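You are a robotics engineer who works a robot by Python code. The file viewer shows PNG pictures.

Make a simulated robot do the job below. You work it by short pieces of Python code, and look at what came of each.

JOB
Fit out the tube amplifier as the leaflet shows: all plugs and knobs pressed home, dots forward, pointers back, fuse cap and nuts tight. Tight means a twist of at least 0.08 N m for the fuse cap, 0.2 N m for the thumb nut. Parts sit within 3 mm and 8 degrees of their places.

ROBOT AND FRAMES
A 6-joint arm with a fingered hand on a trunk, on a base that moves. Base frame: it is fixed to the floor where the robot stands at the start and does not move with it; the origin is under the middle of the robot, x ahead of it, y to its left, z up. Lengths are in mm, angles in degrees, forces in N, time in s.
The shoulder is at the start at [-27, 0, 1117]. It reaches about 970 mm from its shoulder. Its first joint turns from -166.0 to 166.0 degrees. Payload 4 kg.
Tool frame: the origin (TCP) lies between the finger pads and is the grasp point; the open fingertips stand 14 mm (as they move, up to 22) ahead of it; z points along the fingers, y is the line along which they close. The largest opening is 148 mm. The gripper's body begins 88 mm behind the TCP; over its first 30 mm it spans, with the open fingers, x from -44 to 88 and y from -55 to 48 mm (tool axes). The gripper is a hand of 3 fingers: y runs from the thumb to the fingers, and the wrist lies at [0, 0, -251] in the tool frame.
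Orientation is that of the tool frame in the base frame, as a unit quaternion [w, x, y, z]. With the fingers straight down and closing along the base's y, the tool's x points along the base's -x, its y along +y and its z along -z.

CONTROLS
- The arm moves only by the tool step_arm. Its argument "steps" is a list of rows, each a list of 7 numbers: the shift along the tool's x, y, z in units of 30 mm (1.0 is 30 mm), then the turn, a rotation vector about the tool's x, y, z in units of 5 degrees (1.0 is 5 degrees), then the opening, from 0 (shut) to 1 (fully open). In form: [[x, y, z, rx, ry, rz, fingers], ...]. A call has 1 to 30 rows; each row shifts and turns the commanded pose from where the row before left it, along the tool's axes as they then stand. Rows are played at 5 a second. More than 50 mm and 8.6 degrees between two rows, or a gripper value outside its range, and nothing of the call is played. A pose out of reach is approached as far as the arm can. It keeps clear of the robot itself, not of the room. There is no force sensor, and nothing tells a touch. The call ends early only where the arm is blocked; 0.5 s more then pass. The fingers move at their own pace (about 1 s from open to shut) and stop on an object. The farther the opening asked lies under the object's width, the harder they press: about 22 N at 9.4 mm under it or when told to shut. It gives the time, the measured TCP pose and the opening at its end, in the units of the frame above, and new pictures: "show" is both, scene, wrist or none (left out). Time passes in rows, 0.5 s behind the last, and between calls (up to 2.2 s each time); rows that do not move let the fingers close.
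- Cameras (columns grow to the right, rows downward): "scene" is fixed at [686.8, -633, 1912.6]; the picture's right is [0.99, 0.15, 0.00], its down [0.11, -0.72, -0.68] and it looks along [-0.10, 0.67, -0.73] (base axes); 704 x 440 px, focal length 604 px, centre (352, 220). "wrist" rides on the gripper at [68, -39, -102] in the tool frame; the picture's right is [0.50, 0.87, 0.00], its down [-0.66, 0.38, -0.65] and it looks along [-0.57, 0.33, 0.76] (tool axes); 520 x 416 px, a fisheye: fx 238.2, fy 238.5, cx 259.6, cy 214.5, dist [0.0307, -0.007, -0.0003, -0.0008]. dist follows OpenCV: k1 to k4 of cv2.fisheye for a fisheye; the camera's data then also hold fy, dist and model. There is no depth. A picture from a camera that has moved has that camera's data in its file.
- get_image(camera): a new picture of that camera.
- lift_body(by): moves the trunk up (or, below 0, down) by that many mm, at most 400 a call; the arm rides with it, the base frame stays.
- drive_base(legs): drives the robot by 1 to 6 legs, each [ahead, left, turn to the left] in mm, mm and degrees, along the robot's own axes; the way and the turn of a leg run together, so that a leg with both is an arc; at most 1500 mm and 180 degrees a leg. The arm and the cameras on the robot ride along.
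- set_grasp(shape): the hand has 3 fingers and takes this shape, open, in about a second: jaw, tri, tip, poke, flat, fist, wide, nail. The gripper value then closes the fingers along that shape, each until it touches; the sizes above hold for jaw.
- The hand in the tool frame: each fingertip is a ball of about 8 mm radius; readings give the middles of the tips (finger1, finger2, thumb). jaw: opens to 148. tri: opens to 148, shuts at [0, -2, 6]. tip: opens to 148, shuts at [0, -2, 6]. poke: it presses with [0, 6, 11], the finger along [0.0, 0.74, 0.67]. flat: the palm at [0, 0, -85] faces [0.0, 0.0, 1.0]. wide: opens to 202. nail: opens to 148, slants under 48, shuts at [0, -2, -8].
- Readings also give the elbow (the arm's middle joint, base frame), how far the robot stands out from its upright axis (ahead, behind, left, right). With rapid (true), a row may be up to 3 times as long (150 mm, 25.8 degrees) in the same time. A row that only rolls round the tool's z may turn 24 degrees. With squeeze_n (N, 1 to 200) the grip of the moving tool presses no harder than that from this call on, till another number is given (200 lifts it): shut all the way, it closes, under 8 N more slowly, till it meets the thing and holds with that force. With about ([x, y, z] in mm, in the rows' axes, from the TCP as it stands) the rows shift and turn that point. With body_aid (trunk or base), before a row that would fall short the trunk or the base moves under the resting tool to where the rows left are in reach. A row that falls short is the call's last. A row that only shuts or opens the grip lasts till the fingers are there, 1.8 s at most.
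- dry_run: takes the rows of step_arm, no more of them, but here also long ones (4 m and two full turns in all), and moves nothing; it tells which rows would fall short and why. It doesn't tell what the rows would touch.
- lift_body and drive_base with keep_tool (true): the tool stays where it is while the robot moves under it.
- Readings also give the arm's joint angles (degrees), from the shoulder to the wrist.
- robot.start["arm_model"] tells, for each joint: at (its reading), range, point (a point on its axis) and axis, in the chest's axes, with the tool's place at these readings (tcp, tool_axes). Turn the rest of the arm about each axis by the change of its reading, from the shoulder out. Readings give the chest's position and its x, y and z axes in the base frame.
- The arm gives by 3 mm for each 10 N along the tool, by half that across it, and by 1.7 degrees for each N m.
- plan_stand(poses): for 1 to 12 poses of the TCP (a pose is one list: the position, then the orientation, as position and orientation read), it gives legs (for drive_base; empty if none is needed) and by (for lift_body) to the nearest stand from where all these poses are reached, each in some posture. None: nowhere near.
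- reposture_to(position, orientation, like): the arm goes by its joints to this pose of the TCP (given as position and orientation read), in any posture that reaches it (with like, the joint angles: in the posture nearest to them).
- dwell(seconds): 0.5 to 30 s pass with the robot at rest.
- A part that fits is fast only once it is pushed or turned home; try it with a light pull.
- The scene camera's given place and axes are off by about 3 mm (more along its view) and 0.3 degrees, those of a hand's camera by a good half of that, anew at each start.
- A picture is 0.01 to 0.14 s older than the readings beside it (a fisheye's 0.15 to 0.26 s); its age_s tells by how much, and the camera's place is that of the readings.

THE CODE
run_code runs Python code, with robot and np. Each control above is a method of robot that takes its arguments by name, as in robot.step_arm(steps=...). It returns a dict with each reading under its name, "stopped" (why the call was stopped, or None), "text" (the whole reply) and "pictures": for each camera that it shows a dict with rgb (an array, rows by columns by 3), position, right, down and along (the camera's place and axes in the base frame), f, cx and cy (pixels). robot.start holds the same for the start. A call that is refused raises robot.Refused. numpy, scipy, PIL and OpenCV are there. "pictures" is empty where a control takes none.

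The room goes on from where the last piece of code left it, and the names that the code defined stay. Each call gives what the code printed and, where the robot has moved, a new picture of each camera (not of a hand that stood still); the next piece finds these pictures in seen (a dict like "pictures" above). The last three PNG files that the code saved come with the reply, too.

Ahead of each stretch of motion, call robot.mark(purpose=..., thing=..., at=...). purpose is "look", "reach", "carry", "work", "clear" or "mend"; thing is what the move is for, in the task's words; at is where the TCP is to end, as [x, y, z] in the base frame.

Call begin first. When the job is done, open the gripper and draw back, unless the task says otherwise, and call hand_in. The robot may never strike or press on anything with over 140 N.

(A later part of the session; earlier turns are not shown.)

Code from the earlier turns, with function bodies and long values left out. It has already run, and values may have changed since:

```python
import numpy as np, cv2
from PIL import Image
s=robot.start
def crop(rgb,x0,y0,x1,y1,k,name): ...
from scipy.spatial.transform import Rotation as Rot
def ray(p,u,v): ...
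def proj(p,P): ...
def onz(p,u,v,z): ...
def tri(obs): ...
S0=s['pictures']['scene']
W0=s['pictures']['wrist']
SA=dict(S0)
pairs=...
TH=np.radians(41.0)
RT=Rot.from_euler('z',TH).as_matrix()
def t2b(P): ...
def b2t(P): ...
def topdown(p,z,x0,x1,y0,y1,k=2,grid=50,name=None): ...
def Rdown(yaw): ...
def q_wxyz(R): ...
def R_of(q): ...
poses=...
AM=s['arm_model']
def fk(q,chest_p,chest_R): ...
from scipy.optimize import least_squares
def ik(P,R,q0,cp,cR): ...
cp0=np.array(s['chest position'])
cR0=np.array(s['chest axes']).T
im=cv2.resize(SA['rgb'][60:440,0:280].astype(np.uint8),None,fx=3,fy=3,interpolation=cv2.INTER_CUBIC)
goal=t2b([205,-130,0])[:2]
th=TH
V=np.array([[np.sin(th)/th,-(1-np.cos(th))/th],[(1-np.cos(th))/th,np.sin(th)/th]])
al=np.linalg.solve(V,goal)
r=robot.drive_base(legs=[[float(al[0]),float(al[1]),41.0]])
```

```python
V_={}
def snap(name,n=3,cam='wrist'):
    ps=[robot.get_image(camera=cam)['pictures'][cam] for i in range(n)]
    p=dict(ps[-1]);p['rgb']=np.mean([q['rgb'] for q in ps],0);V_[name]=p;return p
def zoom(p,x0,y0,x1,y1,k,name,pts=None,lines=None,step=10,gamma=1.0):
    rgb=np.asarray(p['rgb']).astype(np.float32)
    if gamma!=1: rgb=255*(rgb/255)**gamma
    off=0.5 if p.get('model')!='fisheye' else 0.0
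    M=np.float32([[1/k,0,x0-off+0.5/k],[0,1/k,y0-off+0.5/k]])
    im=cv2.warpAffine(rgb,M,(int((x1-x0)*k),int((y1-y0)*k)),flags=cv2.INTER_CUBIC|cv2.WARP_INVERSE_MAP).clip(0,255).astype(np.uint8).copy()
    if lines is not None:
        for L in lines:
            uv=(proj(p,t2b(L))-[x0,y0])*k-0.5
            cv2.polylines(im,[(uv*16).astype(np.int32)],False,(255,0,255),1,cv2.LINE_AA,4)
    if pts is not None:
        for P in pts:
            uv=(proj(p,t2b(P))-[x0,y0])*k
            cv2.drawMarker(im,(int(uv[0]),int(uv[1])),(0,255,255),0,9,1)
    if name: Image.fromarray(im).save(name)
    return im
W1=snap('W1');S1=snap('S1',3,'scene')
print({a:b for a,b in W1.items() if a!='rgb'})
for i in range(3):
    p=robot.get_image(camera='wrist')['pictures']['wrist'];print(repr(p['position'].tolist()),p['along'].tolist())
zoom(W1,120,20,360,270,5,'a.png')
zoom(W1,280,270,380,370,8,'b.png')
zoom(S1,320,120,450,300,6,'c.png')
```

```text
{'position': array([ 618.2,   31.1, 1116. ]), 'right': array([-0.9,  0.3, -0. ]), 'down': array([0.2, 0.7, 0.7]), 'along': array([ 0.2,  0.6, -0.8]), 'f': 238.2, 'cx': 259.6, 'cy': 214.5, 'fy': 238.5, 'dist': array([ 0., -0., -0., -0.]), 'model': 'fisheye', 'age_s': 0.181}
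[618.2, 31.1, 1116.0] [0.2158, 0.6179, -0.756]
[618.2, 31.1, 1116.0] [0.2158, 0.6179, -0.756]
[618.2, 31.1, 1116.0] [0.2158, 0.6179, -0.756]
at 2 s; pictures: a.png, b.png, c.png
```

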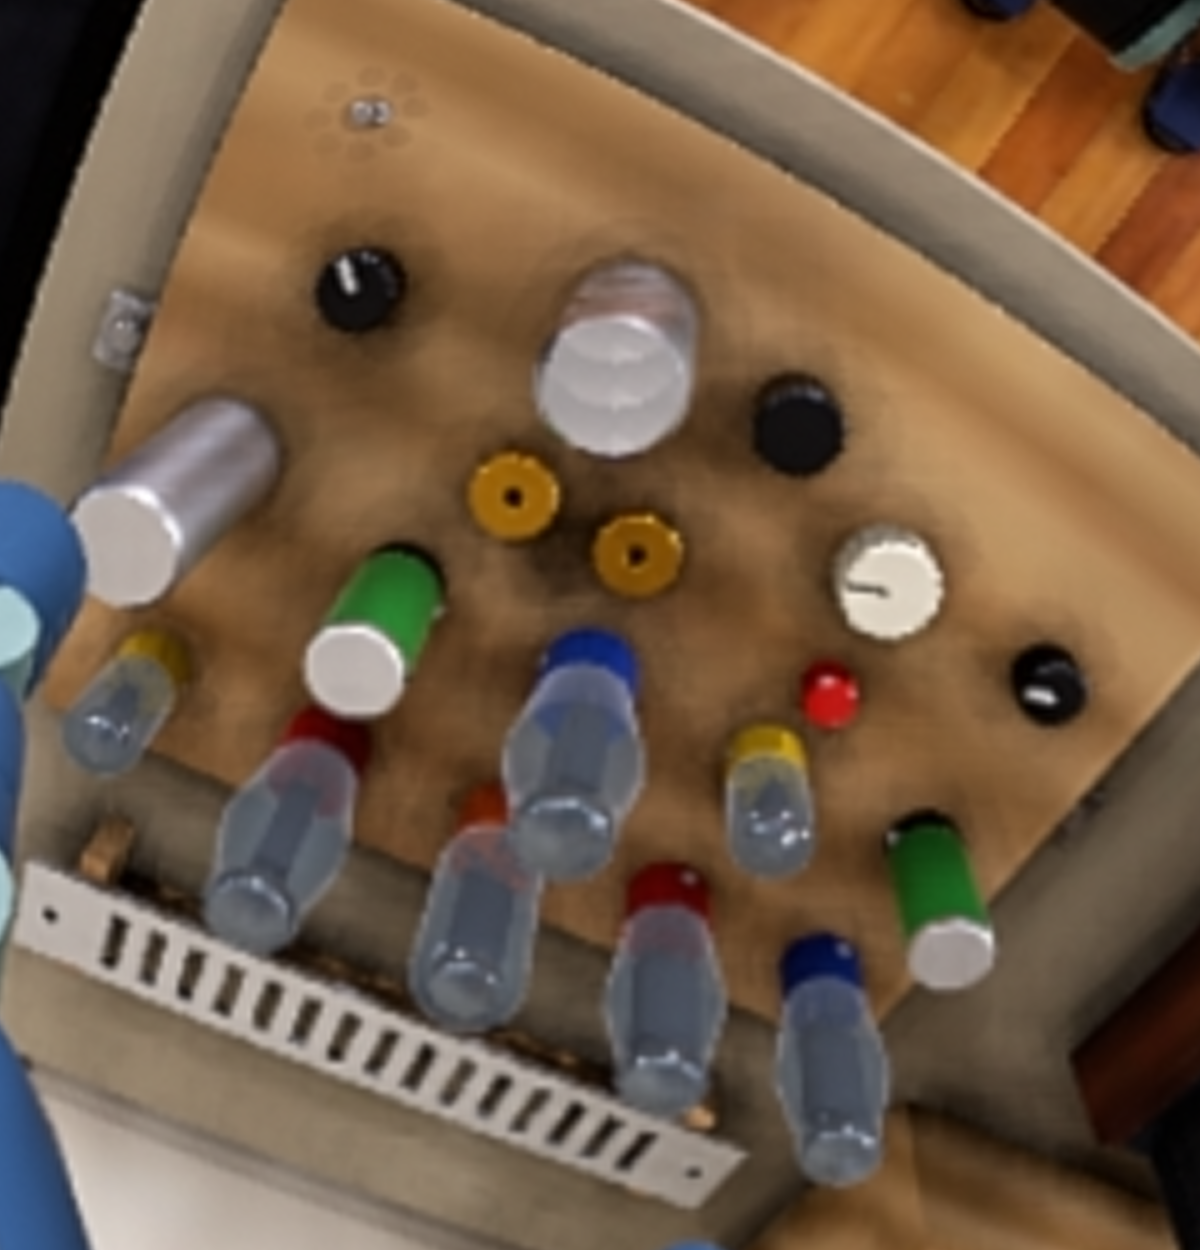

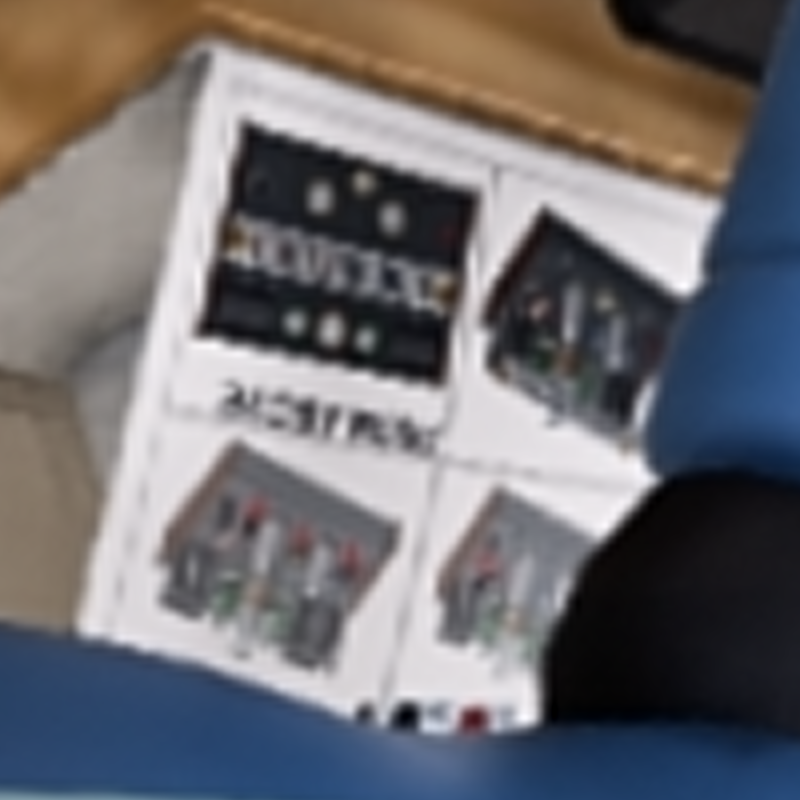

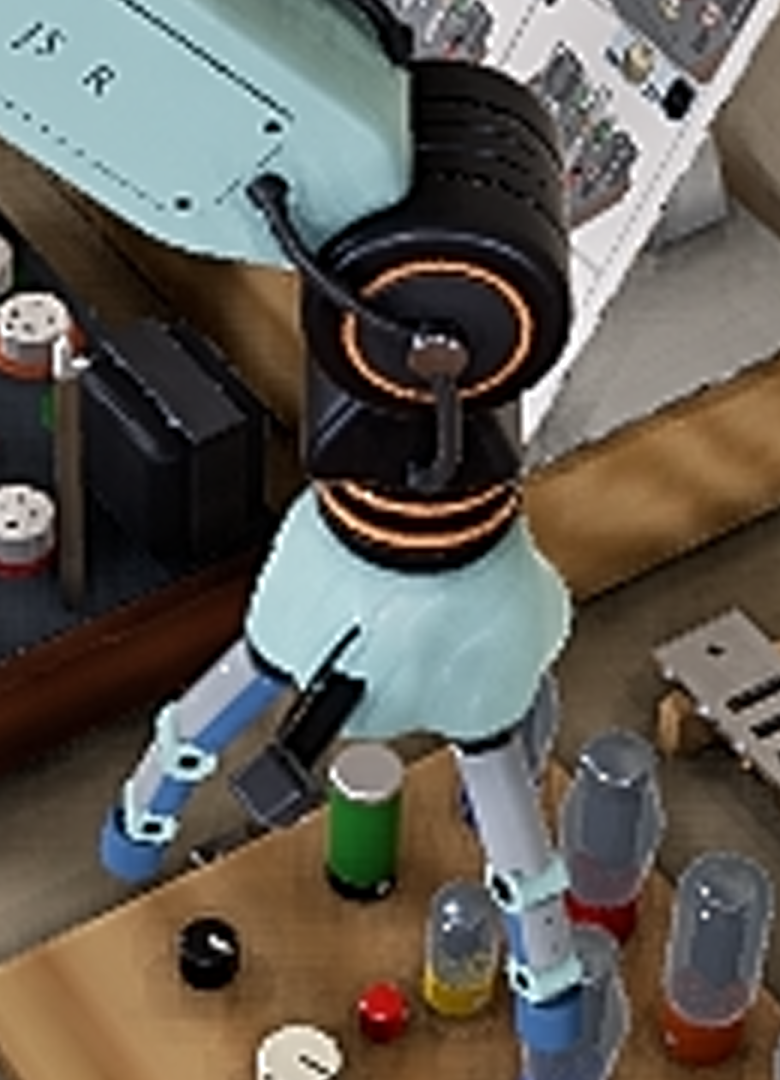

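```python
sc_=lambda x,y:(305+x/5,210+y/5); w1_=lambda x,y:(120+x/5,20+y/5)
pr={'greenA':((380,192),(951,953)),'greenB':((646,497),(355,668)),'shA':((412,542),(614,385)),'shB':((724,608),(127,545)),
'nutA':((468,517),(636,554)),'nutB':((523,581),(513,496)),'cream':((325,432),(889,590)),'bkA':((250,338),(1049,690)),'bkB':((549,733),(356,292)),
'cap':((337,535),(797,434)),'jewel':((393,388),(830,698)),'fuse':((483,825),(366,113)),'gL':((671,92),(694,1172)),'gR':((1075,502),(50,914)),
'blueA':((505,90),(838,1150)),'redA':((590,180),(662,1078)),'rect':((682,285),(466,985)),'redB':((780,382),(250,915)),'blueB':((558,343),(564,840)),'yelA':((462,305),(771,845)),'yelB':((865,552),(100,742))}
T0={}
for k,(a,b) in pr.items():
    X,e=tri([(S0,*sc_(*a)),(W1,*w1_(*b))]);T0[k]=b2t(X);print(k,b2t(X),e)
zoom(SA,365,215,495,345,9,'a.png')
zoom(W1,125,120,330,265,6,'b.png',gamma=0.8)
```

```text
greenA [ 617.1 -235.3  895.7] [1.5, 1.5]
greenB [ 650.5 -393.7  833.8] [1.1, 1.1]
shA [ 547.3 -367.6  848.6] [1.9, 1.9]
shB [ 638.  -460.5  845.4] [0.9, 0.9]
nutA [ 604.  -334.8  782.5] [2.3, 2.3]
nutB [ 605.4 -374.6  781.5] [2.3, 2.3]
cream [ 575.6 -263.2  782.6] [2.9, 2.9]
bkA [ 582.6 -187.9  762.8] [2.8, 2.8]
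bkB [ 571.4 -440.6  778.5] [2.3, 2.3]
cap [ 549.3 -312.4  782.1] [2.7, 2.7]
jewel [ 613.5 -261.4  788.2] [2.4, 2.4]
fuse [ 524.5 -459.7  774.9] [2.9, 2.9]
gL [ 830.7 -186.6  790.7] [1.0, 1.0]
gR [ 837.2 -473.2  782.3] [0.6, 0.6]
blueA [ 713.7 -199.3  871.5] [2.1, 2.1]
redA [ 713.  -264.2  871.9] [1.8, 1.8]
rect [ 716.5 -327.9  862.2] [1.1, 1.1]
redB [ 718.3 -393.5  866.2] [0.3, 0.3]
blueB [ 648.1 -328.3  871.8] [1.1, 1.1]
yelA [ 640.2 -271.   842.3] [1.4, 1.4]
yelB [ 719.  -459.5  820.1] [0.8, 0.8]
at 2 s; pictures: a.png, b.png
```

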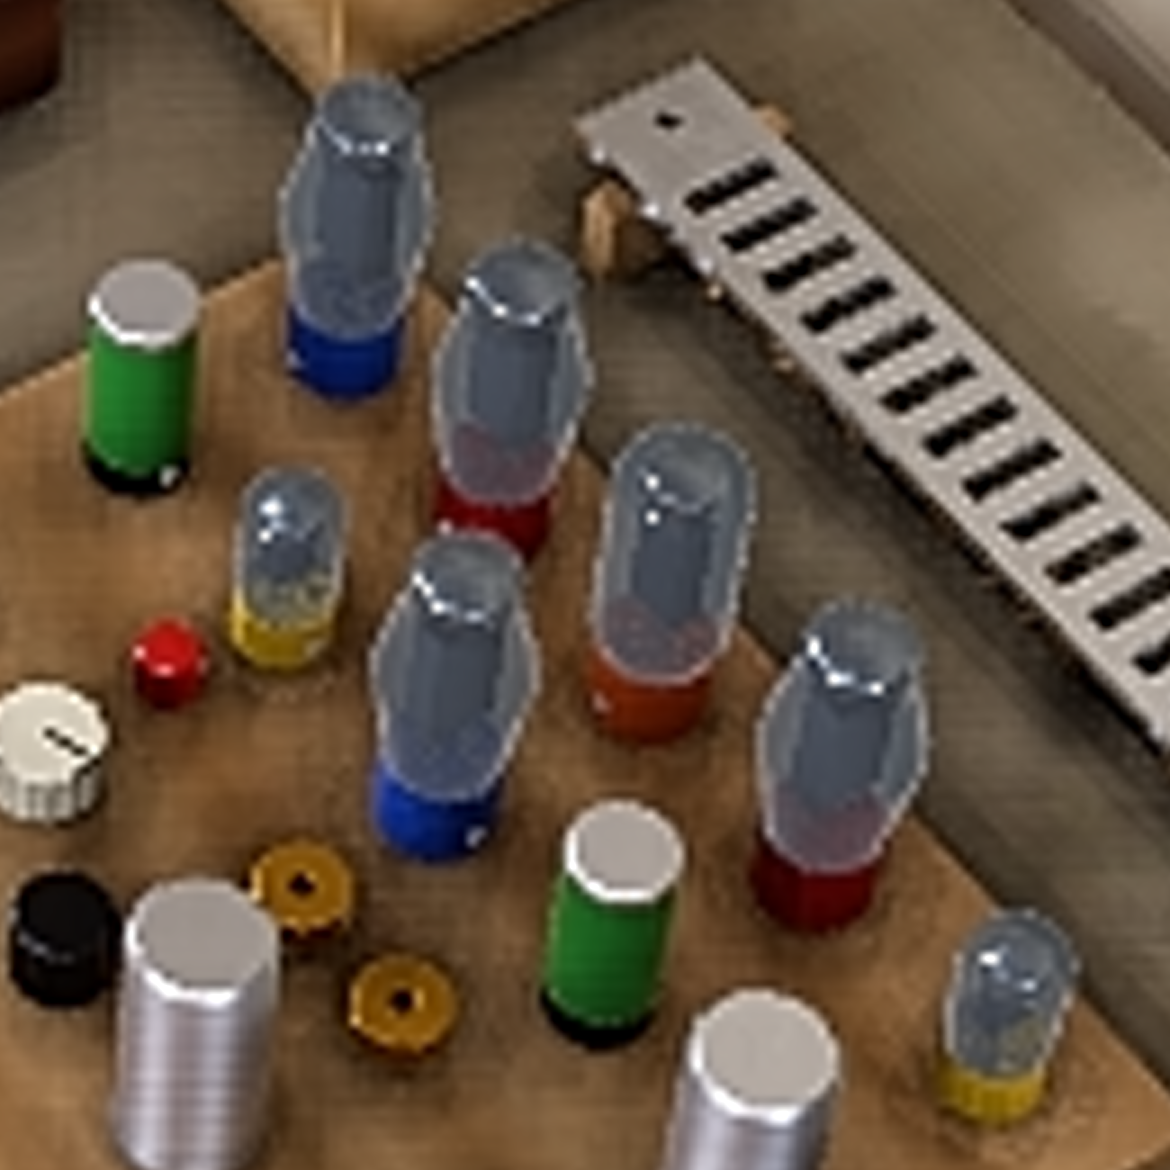

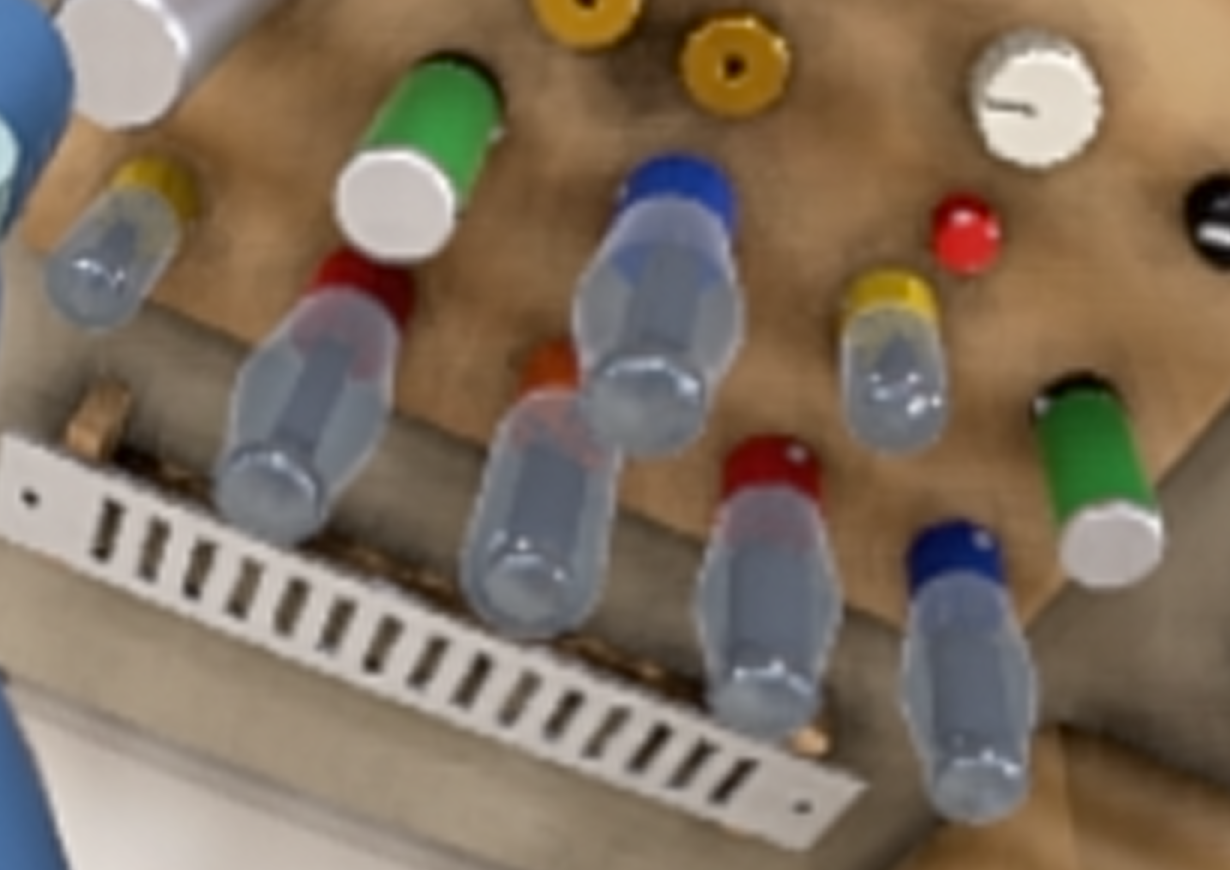

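```python
from scipy.spatial.transform import Slerp
RTr=Rot.from_matrix(RT)
def yaw_of(R):
    v=RTr.inv().apply(R.apply([-np.cos(np.radians(29.9)),np.sin(np.radians(29.9)),0]));return np.degrees(np.arctan2(v[1],v[0]))
class St: pass
G=St()
G.r=r;G.P=b2t(r['position']);G.R=R_of(r['orientation']);G.yaw=yaw_of(G.R);G.open=1.0;G.log=[]
G.tilt=(RTr.inv()*G.R*Rdown(G.yaw).inv()*RTr).as_rotvec()
print(G.P,G.yaw,np.degrees(G.tilt)*10)
def Rpose(yaw,tilt): return RTr*Rot.from_rotvec(tilt)*RTr.inv()*Rdown(yaw)
def rows_from(poses):
    rows=[];P=t2b(G.P);R=Rpose(G.yaw,G.tilt)
    for (Pn,yn,tn,on) in poses:
        Pn=t2b(Pn);Rn=Rpose(yn,tn)
        d=R.inv().apply(Pn-P)/30;w=np.degrees((R.inv()*Rn).as_rotvec())/5
        rows.append([float(x) for x in d]+[float(x) for x in w]+[float(np.clip(on,0,1))]);P,R=Pn,Rn
    return rows
def plan(wps,v=42,w=8.2,rad=40,acc=16,vend=None):
    # wps: list of dict(P,yaw,open(mm),tilt,v); corners are rounded, speed is eased
    pts=[np.r_[G.P,G.yaw,G.tilt,G.open]];vs=[]
    for d in wps:
        l=pts[-1].copy()
        if 'P' in d: l[:3]=d['P']
        if 'z' in d: l[2]=d['z']
        if 'yaw' in d: l[3]=d['yaw']
        if 'tilt' in d: l[4:7]=d['tilt']
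        if 'open' in d: l[7]=d['open']/148
        pts.append(l);vs.append(d.get('v',v))
    pts=np.array(pts)
    def ln(a,b): return max(np.linalg.norm((b-a)[:3]),np.hypot((b-a)[3],np.degrees(np.linalg.norm((b-a)[4:7])))*v/w*0.6,1e-3)
    D=[pts[0]];Vm=[vs[0]]
    for i in range(1,len(pts)):
        a,b=pts[i-1],pts[i];st_=D[-1]
        if i<len(pts)-1:
            c=pts[i+1];rr=wps[i-1].get('rad',rad);l1,l2=ln(a,b),ln(b,c)
            p0=b+(a-b)*min(rr/l1,0.5);p2=b+(c-b)*min(rr/l2,0.5)
        else: p0=b
        for t in np.linspace(0,1,120)[1:]: D.append(st_+(p0-st_)*t);Vm.append(vs[i-1])
        if i<len(pts)-1:
            for t in np.linspace(0,1,40)[1:]: D.append((1-t)**2*p0+2*t*(1-t)*b+t*t*p2);Vm.append(vs[i-1]*(1-t)+vs[i]*t)
    D=np.array(D);dD=np.diff(D,axis=0);Vm=np.array(Vm,float)
    ds=np.maximum(np.linalg.norm(dD[:,:3],axis=1),np.hypot(dD[:,3],np.degrees(np.linalg.norm(dD[:,4:7],axis=1)))*v/w)+1e-9
    sp=Vm.copy();sp[0]=min(sp[0],acc*0.4);sp[-1]=min(sp[-1],acc*0.3)
    for i in range(1,len(sp)): sp[i]=min(sp[i],np.sqrt(sp[i-1]**2+2*acc*ds[i-1]))
    for i in range(len(sp)-2,-1,-1): sp[i]=min(sp[i],np.sqrt(sp[i+1]**2+2*acc*ds[i]))
    T=np.r_[0,np.cumsum(ds/((sp[1:]+sp[:-1])/2))];n=max(1,int(np.ceil(T[-1])))
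    ts=np.linspace(0,T[-1],n+1)[1:]
    Q=np.stack([np.interp(ts,T,D[:,j]) for j in range(8)],1)
    return [(q[:3],q[3],q[4:7],q[7]) for q in Q]
def report(r):
    R=R_of(r['orientation']);Pm=b2t(r['position']);ym=yaw_of(R);ym=G.yaw+(ym-G.yaw+180)%360-180
    G.Pm=Pm;G.ym=ym;G.tm=np.degrees((RTr.inv()*R*Rdown(ym).inv()*RTr).as_rotvec())
    print('t %.1f'%r['time'],'cmd',G.P,'%.1f'%G.yaw,'| meas',Pm,'%.2f'%ym,'tilt',np.round(G.tm[:2],2).tolist(),'| err',Pm-G.P,'w',r['width'],'J',r['joint angles'],'STOP '+str(r['stopped']) if r['stopped'] else '')
def play(poses,**kw):
    for i in range(0,len(poses),30):
        ch=poses[i:i+30];r=robot.step_arm(steps=rows_from(ch),**kw)
        G.r=r;G.P,G.yaw,G.tilt,G.open=np.array(ch[-1][0]),float(ch[-1][1]),np.array(ch[-1][2]),float(ch[-1][3])
        report(r);G.log.append((G.P.copy(),G.yaw,r))
        if r['stopped']:
            print(r['text']);raise RuntimeError('stopped')
    return r
def go(*wps,squeeze_n=None,dry=False,**kw):
    ps=plan(list(wps),**kw)
    if dry: print(len(ps),robot.dry_run(steps=rows_from(ps[:30]))['text']);return ps
    return play(ps,**({'squeeze_n':squeeze_n} if squeeze_n else {}))
def mark(purpose,thing,P): robot.mark(purpose=purpose,thing=thing,at=[round(float(x),1) for x in t2b(P)])
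wp=dict(P=[653,-190,905],yaw=80,open=46,tilt=[0,0,0])
ps=go(wp,dry=True);print(np.array(rows_from(ps)))
mark('reach','green capacitor',wp['P'])
r=go(wp);print(r['text'])
W2=snap('W2');S2=snap('S2',2,'scene')
zoom(W2,0,0,520,416,2.4,'a.png');zoom(S2,310,150,450,300,7,'b.png')
```

```text
[ 555.2 -342.5 1014.4] 29.757234295927024 [ 0.  0. -0.]
9 every row is in reach
fingertips at the last pose, as now bent (base frame): [[578.0, 214.0, 898.0], [576.0, 356.0, 898.0], [700.0, 288.0, 898.0]]
[[-0.2  0.2  0.2  0.   0.  -0.5  1. ]
 [-0.3  0.5  0.4  0.   0.  -1.   0.9]
 [-0.5  0.7  0.5  0.   0.  -1.4  0.8]
 [-0.6  0.6  0.5  0.   0.  -1.5  0.7]
 [-0.7  0.5  0.5  0.   0.  -1.5  0.6]
 [-0.8  0.4  0.5  0.   0.  -1.5  0.5]
 [-0.8  0.3  0.5  0.   0.  -1.4  0.4]
 [-0.5  0.1  0.3  0.   0.  -0.9  0.3]
 [-0.3  0.   0.2  0.   0.  -0.4  0.3]]
t 4.7 cmd [ 653. -190.  905.] 80.0 | meas [ 653.7 -190.4  903.6] 79.87 tilt [-0.0, -0.0] | err [ 0.7 -0.4 -1.4] w 50.2 J [7.2, 26.1, 0.0, 108.7, 1.8, 37.4, -148.7] 
time: 4.7
position: [618.3, 285.2, 903.6]
orientation: [0.0, 0.713, -0.701, 0.0]
width: 50.2
shape: jaw
fingertips: [[22.2, 12.5, 4.1], [-21.6, 12.7, 4.1], [-0.7, -34.4, 5.7]]
joint angles: [7.2, 26.1, 0.0, 108.7, 1.8, 37.4, -148.7]
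elbow: [417.6, 157.6, 1406.4]
joints allow a turn about the tool's z of: [320.0, -20.0]
trunk travel left (down, up): [-267.0, 50.0]
robot x, y, heading: [240.1, 37.2, 40.8]
stands out: [513.0, 283.0, 337.0, 260.0]
chest position: [197.8, -0.1, 1121.1]
chest axes: [[0.7489, 0.6477, -0.1401], [-0.6542, 0.7563, 0.0], [0.106, 0.0916, 0.9901]]
at 5 s; pictures: scene, wrist, a.png, b.png
```

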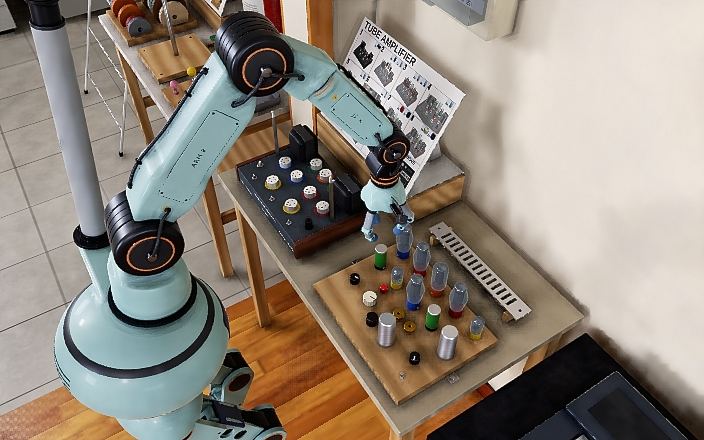

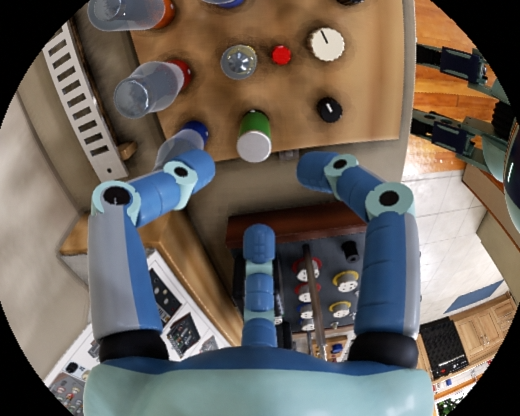

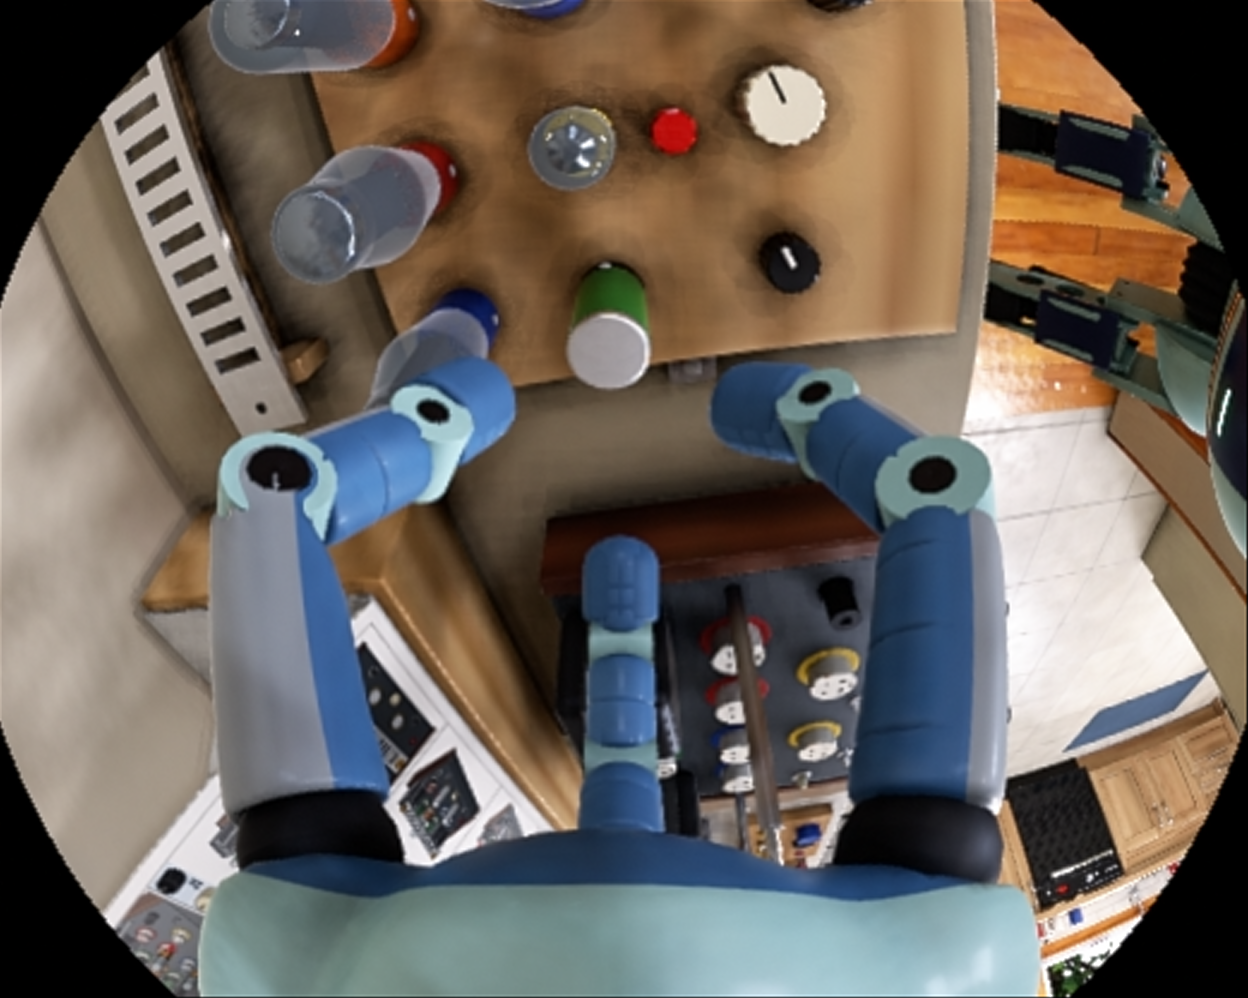

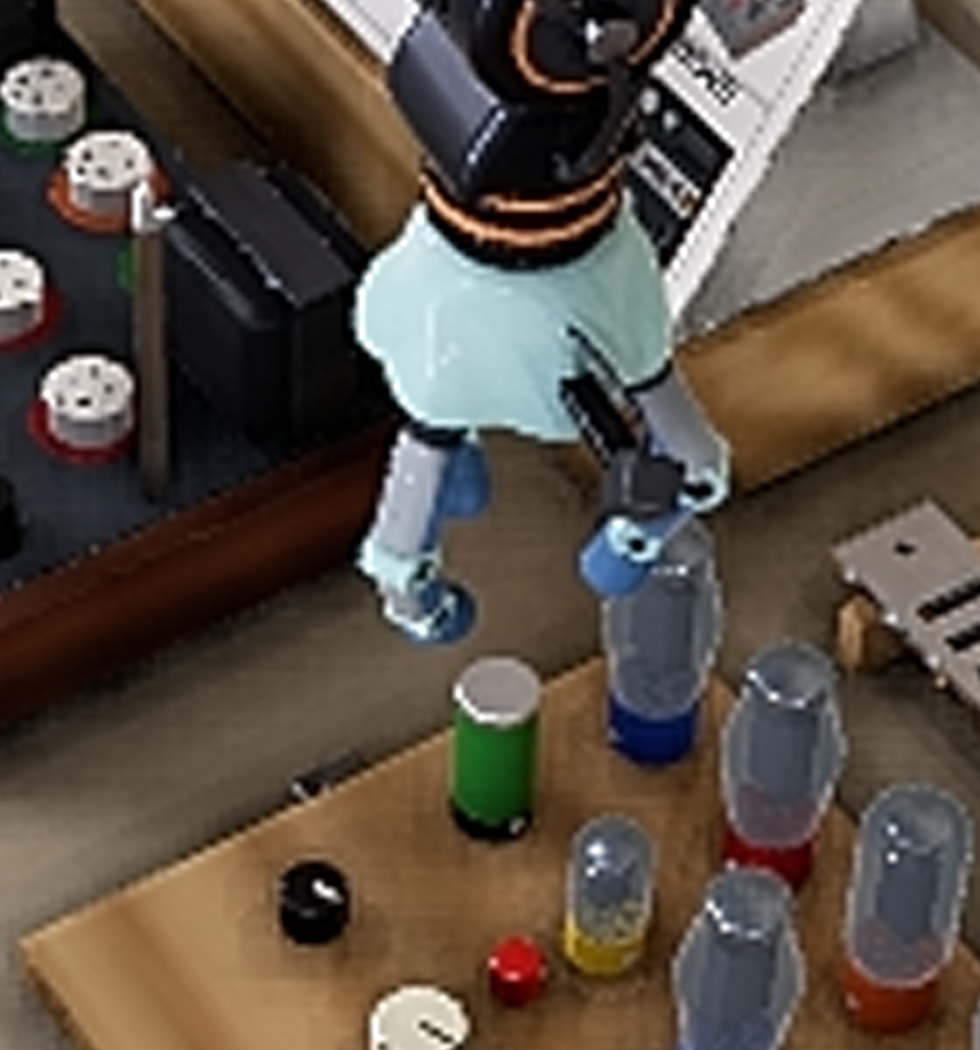

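```python
from scipy.ndimage import map_coordinates,gaussian_filter
V_['S0']=SA;V_['W0']=W0
def toolview(p,r):
    R=R_of(r['orientation']).inv();q=dict(p)
    q['position']=R.apply(np.array(p['position'])-r['position'])
    for k in('right','down','along'): q[k]=R.apply(p[k])
    return q
Wt=toolview(W0,s);print([np.round(Wt[k],3).tolist() for k in('position','right','down','along')])
def fing(u,v,ang,off):
    o,d=ray(Wt,u,v);a=np.radians(ang);e=np.array([np.cos(a),np.sin(a),0]);n=np.array([-np.sin(a),np.cos(a),0]);
    if n@o<0:n=-n
    t=(off-n@o)/(n@d);X=o+t*d;return round(X@e,1),round(X[2],1)
for nm,u,v,a in [('f1 kn',932/2.4,475/2.4,30),('f1 d',815/2.4,392/2.4,30),('th kn',279/2.4,467/2.4,-90),('th d',431/2.4,411/2.4,-90),('open f1 kn',421,197,30),('open f1 d',405,143,30),('open th kn',99,196,-90),('open th d',110,143,-90)]:
    print(nm,fing(u,v,a,9))
for nm,u,v,a in [('f1 outer kn',1000/2.4,520/2.4,30),('f1 base',920/2.4,830/2.4,30),('th base',315/2.4,830/2.4,-90)]: print(nm,fing(u,v,a,0))
print(proj(Wt,np.array(G.r['fingertips']))*2.4)
def samp(p,uv,sig=0.0):
    off=0.5 if p.get('model')!='fisheye' else 0.0
    rgb=np.asarray(p['rgb'],float)
    return np.stack([map_coordinates(rgb[...,c],[uv[...,1]-off,uv[...,0]-off],order=3,mode='nearest') for c in range(3)],-1)
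def edges(p,uv,nrm,band,wts=None):
    t=np.arange(-band-0.6,band+0.61,0.15);S=samp(p,uv[:,None,:]+nrm[:,None,:]*t[None,:,None])
    dS=S[:,8:]-S[:,:-8];tt=t[4:-4]
    g=np.linalg.norm(dS,axis=2) if wts is None else np.maximum(dS@np.array(wts,float),0)
    g2=g*np.exp(-0.5*(tt/(band*1.2))**2);i=g2.argmax(1);out=[];gs=[]
    for k,j in enumerate(i):
        lo,hi=max(0,j-5),min(len(tt),j+6);w=np.maximum(g[k,lo:hi]-0.6*g[k,j],0)+1e-9
        out.append((w@tt[lo:hi])/w.sum());gs.append(g[k,j])
    return uv+nrm*np.array(out)[:,None],np.array(gs)
def circ(P,r,a0=0,a1=360,n=49):
    a=np.radians(np.linspace(a0,a1,n));return np.asarray(P,float)+r*np.stack([np.cos(a),np.sin(a),0*a],1)
def fitcirc(p,P,r,arcs=((0,360),),band=2.5,fixr=False,wts=None,gmin=12):
    P=np.array(P,float);a=np.radians(np.concatenate([np.arange(x,y,6.) for x,y in arcs]));e=np.stack([np.cos(a),np.sin(a),0*a],1);tg=np.stack([-np.sin(a),np.cos(a),0*a],1)
    for b in (band,min(band,1.5),1.0):
        uv=proj(p,t2b(P+r*e));tv=proj(p,t2b(P+r*e+0.1*tg))-uv;n=np.stack([tv[:,1],-tv[:,0]],1);n/=np.linalg.norm(n,axis=1)[:,None]
        n*=np.sign(((proj(p,t2b(P+(r+.1)*e))-uv)*n).sum(1))[:,None]
        E,g=edges(p,uv,n,b,wts);ok=g>gmin
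        def f(x): return (((proj(p,t2b(np.r_[x[:2],P[2]]+(r if fixr else x[2])*e))-E)*n).sum(1))[ok]
        o=least_squares(f,[P[0],P[1],r],loss='cauchy',f_scale=0.3);P[:2]=o.x[:2];r=r if fixr else o.x[2]
    return P,r,float(np.median(np.abs(o.fun))),int(ok.sum())
w2_=lambda x,y:(x/2.4,y/2.4)
for k,uv in {'greenA':(608,349),'cream':(786,105),'bkA':(792,263),'jewel':(674,131),'gL':(261,407),'redA':(313,236),'yelA':(572,150)}.items():
    a,b=pr[k];X,e=tri([(S0,*sc_(*a)),(W1,*w1_(*b)),(W2,*w2_(*uv))]);T0[k]=b2t(X);print(k,b2t(X),e, b2t(tri([(W1,*w1_(*b)),(W2,*w2_(*uv))])[0]))
zoom(W2,200,10,370,180,7,'a.png')
```

```text
[[67.3, -40.2, -101.9], [0.5, 0.866, 0.001], [-0.654, 0.379, -0.654], [-0.567, 0.326, 0.756]]
f1 kn (np.float64(54.0), np.float64(-42.9))
f1 d (np.float64(44.5), np.float64(-11.5))
th kn (np.float64(60.7), np.float64(-45.6))
th d (np.float64(44.9), np.float64(-19.0))
open f1 kn (np.float64(63.8), np.float64(-48.5))
open f1 d (np.float64(74.4), np.float64(-17.3))
open th kn (np.float64(65.4), np.float64(-49.3))
open th d (np.float64(77.2), np.float64(-20.5))
f1 outer kn (np.float64(61.8), np.float64(-48.1))
f1 base (np.float64(36.5), np.float64(-85.5))
th base (np.float64(39.7), np.float64(-86.3))
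[[729.1 423.8]
 [628.8 549. ]
 [491.4 406.3]]
greenA [ 659.9 -183.4  817.9] [3.9, 3.0, 0.9] [ 661.  -185.4  819. ]
cream [ 579.3 -258.2  772.1] [3.1, 3.1, 0.4] [ 580.4 -259.3  771.5]
bkA [ 581.1 -190.5  767.2] [2.8, 2.9, 0.2] [ 582.  -192.3  768.9]
jewel [ 622.6 -251.6  767.5] [3.5, 2.9, 0.9] [ 624.  -252.6  766.1]
gL [ 835.8 -182.3  786. ] [1.4, 2.3, 2.6] [ 860.7 -170.3  761.3]
redA [ 725.1 -255.5  858.2] [3.5, 3.6, 3.2] [ 736.6 -253.1  844.6]
yelA [ 658.3 -254.1  809.6] [4.0, 3.4, 1.3] [ 660.6 -254.8  807.2]
at 5 s; pictures: a.png
```

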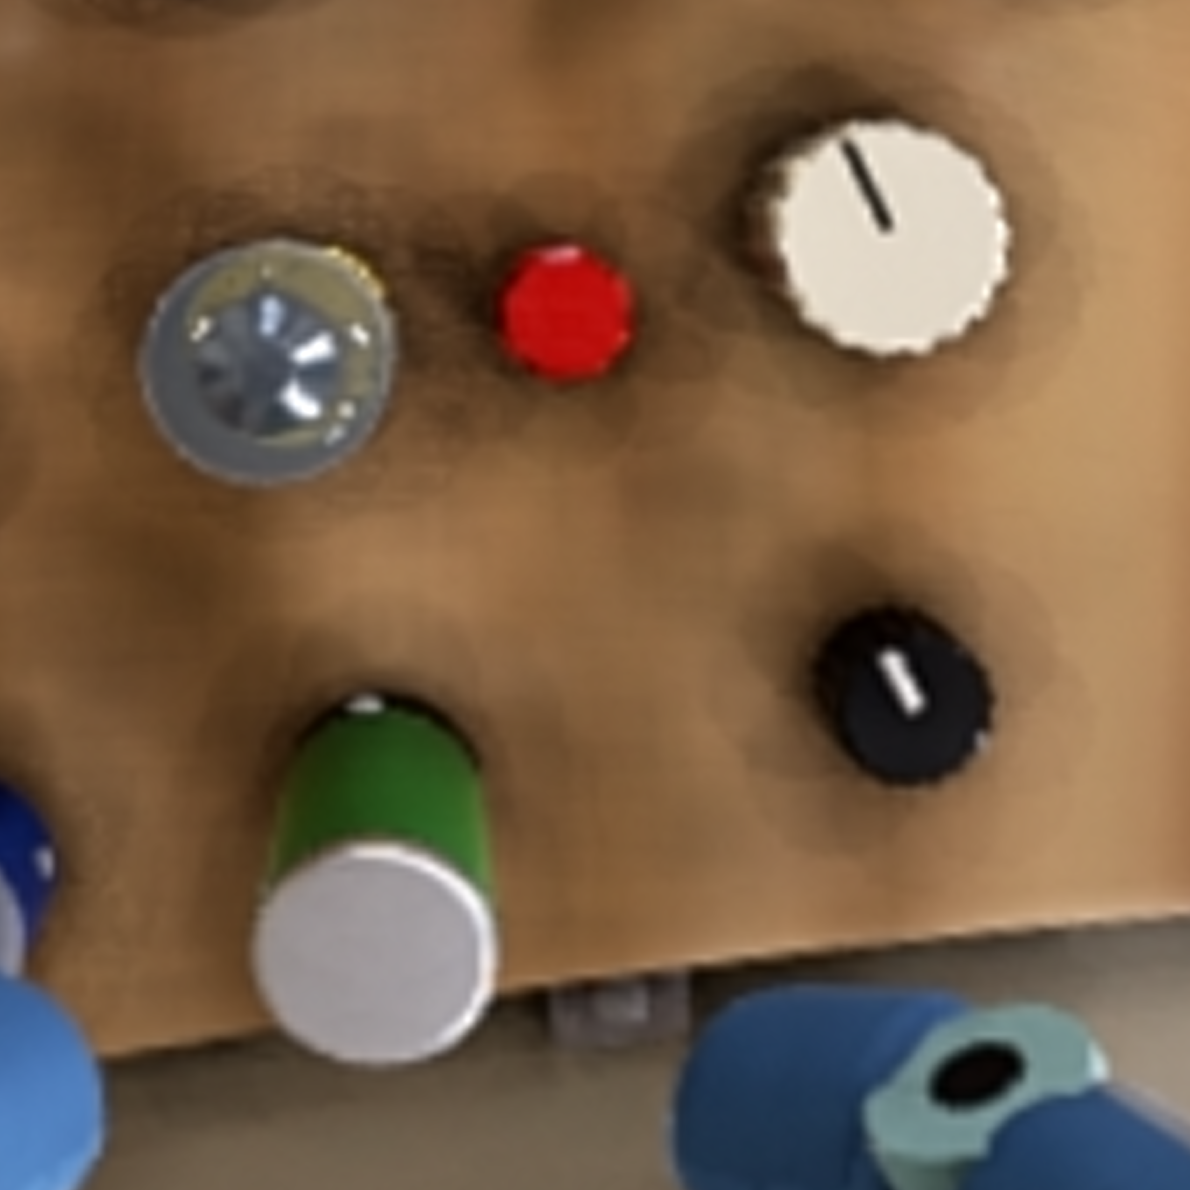

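```python
OBS={}  # name -> {view:(u,v,sigma)}
def addobs(n,vw,uv,sig=0.35): OBS.setdefault(n,{})[vw]=(float(uv[0]),float(uv[1]),sig)
CAL=dict(w=np.zeros(6),s=np.zeros(6),v={});PT={}
def corr(p,d,dv=None):
    A=np.stack([p['right'],p['down'],p['along']],1);U,_,Vt=np.linalg.svd(A);A=U@Vt
    pos=np.array(p['position'],float)+A@d[:3];A=A@Rot.from_rotvec(np.radians(d[3:])).as_matrix()
    if dv is not None:
        pos=pos+dv[:3];A=Rot.from_rotvec(np.radians(dv[3:])).as_matrix()@A
    q=dict(p);q['position']=pos;q['right'],q['down'],q['along']=A.T;return q
def C(vw,own=True):
    p=V_[vw]
    return corr(p,CAL['w'],CAL['v'].get(vw) if own else None) if p.get('model')=='fisheye' else corr(p,CAL['s'])
FIX={}  # known table-frame points: name -> (P,sigma)
SAMEZ=[]
def BA(sp=0.3,sr=0.05,verbose=True):
    names=[n for n in OBS if len(OBS[n])>=2 or n in FIX]
    vws=sorted({v for n in names for v in OBS[n]});wv=[v for v in vws if V_[v].get('model')=='fisheye']
    X0=[]
    for n in names:
        X0.append(FIX[n][0] if n in FIX else PT[n] if n in PT else b2t(tri([(C(v),*o[:2]) for v,o in OBS[n].items()])[0]))
    x0=np.r_[CAL['w'],CAL['s'],np.concatenate([CAL['v'].get(v,np.zeros(6)) for v in wv]),np.ravel(X0)]
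    idx={v:[i for i,n in enumerate(names) if v in OBS[n]] for v in vws};ob={v:np.array([OBS[names[i]][v] for i in idx[v]]) for v in vws}
    def f(x,det=False):
        X=x[12+6*len(wv):].reshape(-1,3);out=[x[:6]/[1.7,1.7,1.7,.18,.18,.18],x[6:12]/[3,3,5,.3,.3,.3]];D={}
        for v in vws:
            if v in wv:
                j=12+6*wv.index(v);dv=x[j:j+6];p=corr(V_[v],x[:6],dv);out.append(dv/[sp,sp,sp,sr,sr,sr])
            else: p=corr(V_[v],x[6:12])
            e=proj(p,t2b(X[idx[v]]))-ob[v][:,:2];D[v]=e
            z=e/ob[v][:,2:3];m=np.linalg.norm(z,axis=1,keepdims=True)+1e-9
            out.append((z/m*np.sqrt(4*np.log1p(m*m/4))).ravel())
        for i,n in enumerate(names):
            if n in FIX: out.append((X[i]-FIX[n][0])/FIX[n][1])
        for grp in SAMEZ:
            ii=[names.index(n) for n in grp if n in names]
            if len(ii)>1: out.append((X[ii,2]-X[ii,2].mean())/0.15)
        return D if det else np.concatenate(out)
    o=least_squares(f,x0,max_nfev=30);x=o.x
    CAL['w']=x[:6];CAL['s']=x[6:12]
    for j,v in enumerate(wv): CAL['v'][v]=x[12+6*j:18+6*j]
    X=x[12+6*len(wv):].reshape(-1,3)
    sd=np.sqrt(np.diag(np.linalg.inv(o.jac.T@o.jac)));sX=sd[12+6*len(wv):].reshape(-1,3)
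    for n,P in zip(names,X): PT[n]=P
    print('wrist',np.round(CAL['w'],2).tolist(),'+-',np.round(sd[:6],2).tolist());print('scene',np.round(CAL['s'],2).tolist())
    if verbose:
        D=f(x,True)
        for i,n in enumerate(names):
            if verbose is True or n in verbose: print(n,X[i],'+-',sX[i],' '.join('%s:%.1f'%(v,np.linalg.norm(D[v][idx[v].index(i)])) for v in OBS[n]))
        print({v:np.round(CAL['v'][v],2).tolist() for v in wv[-3:]})
def addcirc(n,vw,uv,z,r,sig=0.25,**kw):
    p=C(vw);P=b2t(onz(p,*uv,z)) if uv is not None else PT[n];P,rr,e,k=fitcirc(p,P,r,**kw);addobs(n,vw,proj(p,t2b(P)),sig);print(n,vw,P,'r %.2f e %.2f n %d'%(rr,e,k));return P,rr
for k,z,r_ in [('greenA',819,14),('greenB',819,14),('shA',838,17),('shB',838,17),('cream',772,16),('nutA',764,14),('nutB',764,14)]:
    addcirc(k,'W1',w1_(*pr[k][1]),z,r_,band=2);addcirc(k,'S0',sc_(*pr[k][0]),z,r_,0.35,band=1.2)
addcirc('greenA','W2',w2_(608,349),819,14);addcirc('cream','W2',w2_(786,105),772,16);addcirc('jewel','W2',w2_(674,131),768,9,0.6)
for k in('gL','gR','fuse','jewel'): addobs(k,'S0',sc_(*pr[k][0]),0.5);addobs(k,'W1',w1_(*pr[k][1]),0.5)
addobs('gL','W2',w2_(261,407),0.5)
for k,n in [('tblFR','tblFR'),('tblFL','tblFL'),('yelL','sYL'),('yelR','sYR'),('postL','postL'),('leafTL','leafTL')]: addobs(n,'S0',pairs[k][0],0.6);addobs(n,'W0',pairs[k][1],0.6)
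for k,n in [('cream','cream'),('shield1','shA'),('green2','greenB')]: addobs(n,'W0',pairs[k][1],0.5)
SAMEZ+=[['greenA','greenB'],['shA','shB'],['nutA','nutB'],['gL','gR'],['tblFR','tblFL']]
BA()
zoom(W2,265,225,375,365,8,'a.png',gamma=0.8)
```

```text
greenA W1 [ 662.  -185.6  819. ] r 14.85 e 0.14 n 60
greenA S0 [ 656.6 -182.2  819. ] r 14.57 e 0.13 n 60
greenB W1 [ 661.6 -394.   819. ] r 14.73 e 0.13 n 60
greenB S0 [ 656.6 -387.4  819. ] r 14.52 e 0.10 n 60
shA W1 [ 551.8 -367.5  838. ] r 17.03 e 0.23 n 60
shA S0 [ 548.2 -362.3  838. ] r 16.66 e 0.33 n 60
shB W1 [ 643.1 -463.3  838. ] r 16.43 e 0.26 n 60
shB S0 [ 639.7 -458.8  838. ] r 17.31 e 0.15 n 60
cream W1 [ 580.8 -260.   772. ] r 15.98 e 0.16 n 60
cream S0 [ 576.9 -255.6  772. ] r 15.70 e 0.13 n 60
nutA W1 [ 613.1 -331.9  764. ] r 13.50 e 0.14 n 60
nutA S0 [ 609.6 -325.   764. ] r 12.99 e 0.10 n 60
nutB W1 [ 614.2 -374.2  764. ] r 13.60 e 0.09 n 60
nutB S0 [ 610.5 -366.4  764. ] r 13.26 e 0.11 n 60
greenA W2 [ 660.6 -182.9  819. ] r 14.80 e 0.13 n 60
cream W2 [ 579.6 -257.6  772. ] r 15.75 e 0.24 n 60
jewel W2 [ 623.1 -251.2  768. ] r 8.42 e 0.15 n 60
wrist [2.49, -0.35, -0.96, 0.03, 0.06, 0.04] +- [1.1, 1.32, 1.4, 0.12, 0.12, 0.13]
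scene [-0.41, 0.67, 4.08, 0.05, 0.13, 0.02]
greenA [ 657.  -186.2  824.9] +- [1.1 1.  2.5] W1:0.1 S0:0.3 W2:0.1
greenB [ 656.3 -391.1  825. ] +- [1.3 1.2 2.5] W1:0.1 S0:0.3 W0:0.5
shA [ 548.9 -365.2  842.2] +- [0.9 1.1 2.3] W1:0.0 S0:0.2 W0:0.5
shB [ 639.1 -459.9  842.2] +- [1.3 1.4 2.3] W1:0.1 S0:0.5
cream [ 577.7 -258.5  776.2] +- [0.9 0.9 2.3] W1:0.1 S0:0.2 W2:0.1 W0:0.5
nutA [ 607.4 -330.8  774.8] +- [1.2 1.2 2.9] W1:0.0 S0:0.1
nutB [ 608.4 -371.8  774.8] +- [1.3 1.2 2.9] W1:0.0 S0:0.0
jewel [ 620.5 -252.4  772.2] +- [1.1 1.  2.8] W2:0.2 S0:0.2 W1:0.3
gL [ 842.9 -177.1  777.4] +- [2.6 1.8 3.3] S0:0.1 W1:0.2 W2:0.2
gR [ 841.7 -471.8  777.4] +- [2.6 1.8 3.3] S0:0.1 W1:0.1
fuse [ 525.1 -458.6  774.1] +- [1.3 1.4 3. ] S0:0.2 W1:0.1
tblFR [ 457.2 -550.6  739.3] +- [2.2 2.1 3.7] S0:0.4 W0:2.9
tblFL [465.  351.1 739.3] +- [2.7 4.9 3.7] S0:0.2 W0:0.4
sYL [556.5 175.9 813.9] +- [3.2 4.4 4.1] S0:0.2 W0:0.2
sYR [556.3  72.4 812.5] +- [2.9 3.5 3.8] S0:0.2 W0:0.3
postL [616.6 265.6 951.3] +- [3.3 4.5 3.5] S0:0.3 W0:0.4
leafTL [ 937.1  318.4 1101.3] +- [5.  5.4 3.7] S0:0.4 W0:1.3
{'W0': [-0.0, -0.09, -0.06, -0.03, 0.01, -0.02], 'W1': [-0.08, 0.24, 0.18, 0.05, 0.01, 0.01], 'W2': [0.09, -0.15, -0.11, -0.02, -0.01, 0.01]}
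at 5 s; pictures: a.png
```

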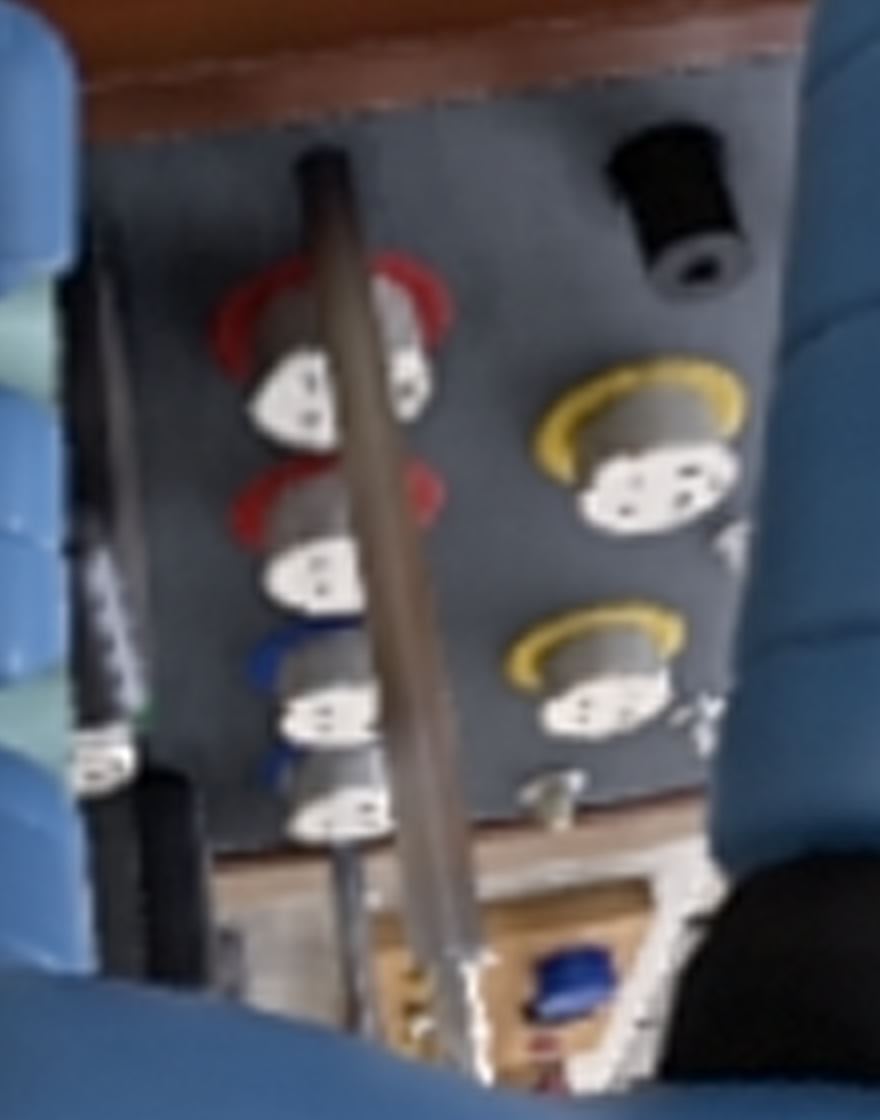

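```python
sb_=lambda x,y:(225+x/6,100+y/6)
def vert(p,bot,top,z0):
    B=onz(p,*bot,z0);o,d=ray(p,*top);t=((B-o)[:2]@d[:2])/(d[:2]@d[:2]);return b2t(B),(o+t*d)[2]
cs=C('S0')
print('trafoR',vert(cs,sb_(758,680),sb_(762,573),796),vert(cs,sb_(830,640),sb_(833,538),796))
print('trafoL',vert(cs,sb_(490,358),sb_(487,250),796))
print('postR',vert(cs,sb_(641,718),sb_(633,458),796),vert(cs,sb_(641,718),sb_(635,492),796))
print('sock',vert(cs,sb_(399,645),sb_(397,613),796))
for uv in [(762,573),(833,538),(712,440),(650,468),(487,250),(553,222),(455,147),(408,165)]: print(uv,b2t(onz(cs,*sb_(*uv),868)))
def dotang(vw,uv,P,r):
    p=C(vw);o,d=ray(p,*uv);o=b2t(o);d=b2t(d);q=(o-np.r_[P[:2],0])[:2];a=d[:2]@d[:2];b=q@d[:2];c=q@q-r*r
    t=(-b-np.sqrt(max(b*b-a*c,0)))/a;X=o+t*d;return round(float(np.degrees(np.arctan2(X[1]-P[1],X[0]-P[0]))),1),round(float(X[2]),1)
print('dot',dotang('W2',(200+365/7,10+704/7),PT['greenA'],15),dotang('S0',(365+168/9,215+475/9),PT['greenA'],15))
mark('reach','green capacitor',[657,-186,822])
go(dict(P=[656.6,-185.9,880],yaw=82,open=42,rad=15),dict(z=822,v=25))
W3=snap('W3');zoom(W3,130,60,390,300,4.5,'a.png',lines=[circ(PT['greenA'],14.6)])
```

```text
trafoR (array([673.4, -29. , 796. ]), np.float64(859.7655611653418)) (array([712.2, -25.5, 796. ]), np.float64(856.8301645388965))
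trafoL (array([678.9, 211.4, 796. ]), np.float64(860.1852320546345))
postR (array([620. , -21.4, 796. ]), np.float64(944.5587282996397)) (array([620. , -21.4, 796. ]), np.float64(926.330539704127))
sock (array([554.6,  70.7, 796. ]), np.float64(815.3845446652426))
(762, 573) [670.2 -36.9 868. ]
(833, 538) [706.  -35.3 868. ]
(712, 440) [695.3  42.  868. ]
(650, 468) [664.1  41.2 868. ]
(487, 250) [676.4 202.  868. ]
(553, 222) [711.2 203.2 868. ]
(455, 147) [700.3 274.3 868. ]
(408, 165) [675.7 274.2 868. ]
dot (-90.2, 767.9) (-92.6, 768.3)
t 6.1 cmd [ 656.6 -185.9  822. ] 82.0 | meas [ 659.2 -185.7  820.6] 81.82 tilt [0.09, 0.24] | err [ 2.6  0.2 -1.4] w 43.5 J [6.5, 36.3, 0.0, 107.6, 2.0, 28.4, -150.3]
at 6 s; pictures: scene, wrist, a.png
```

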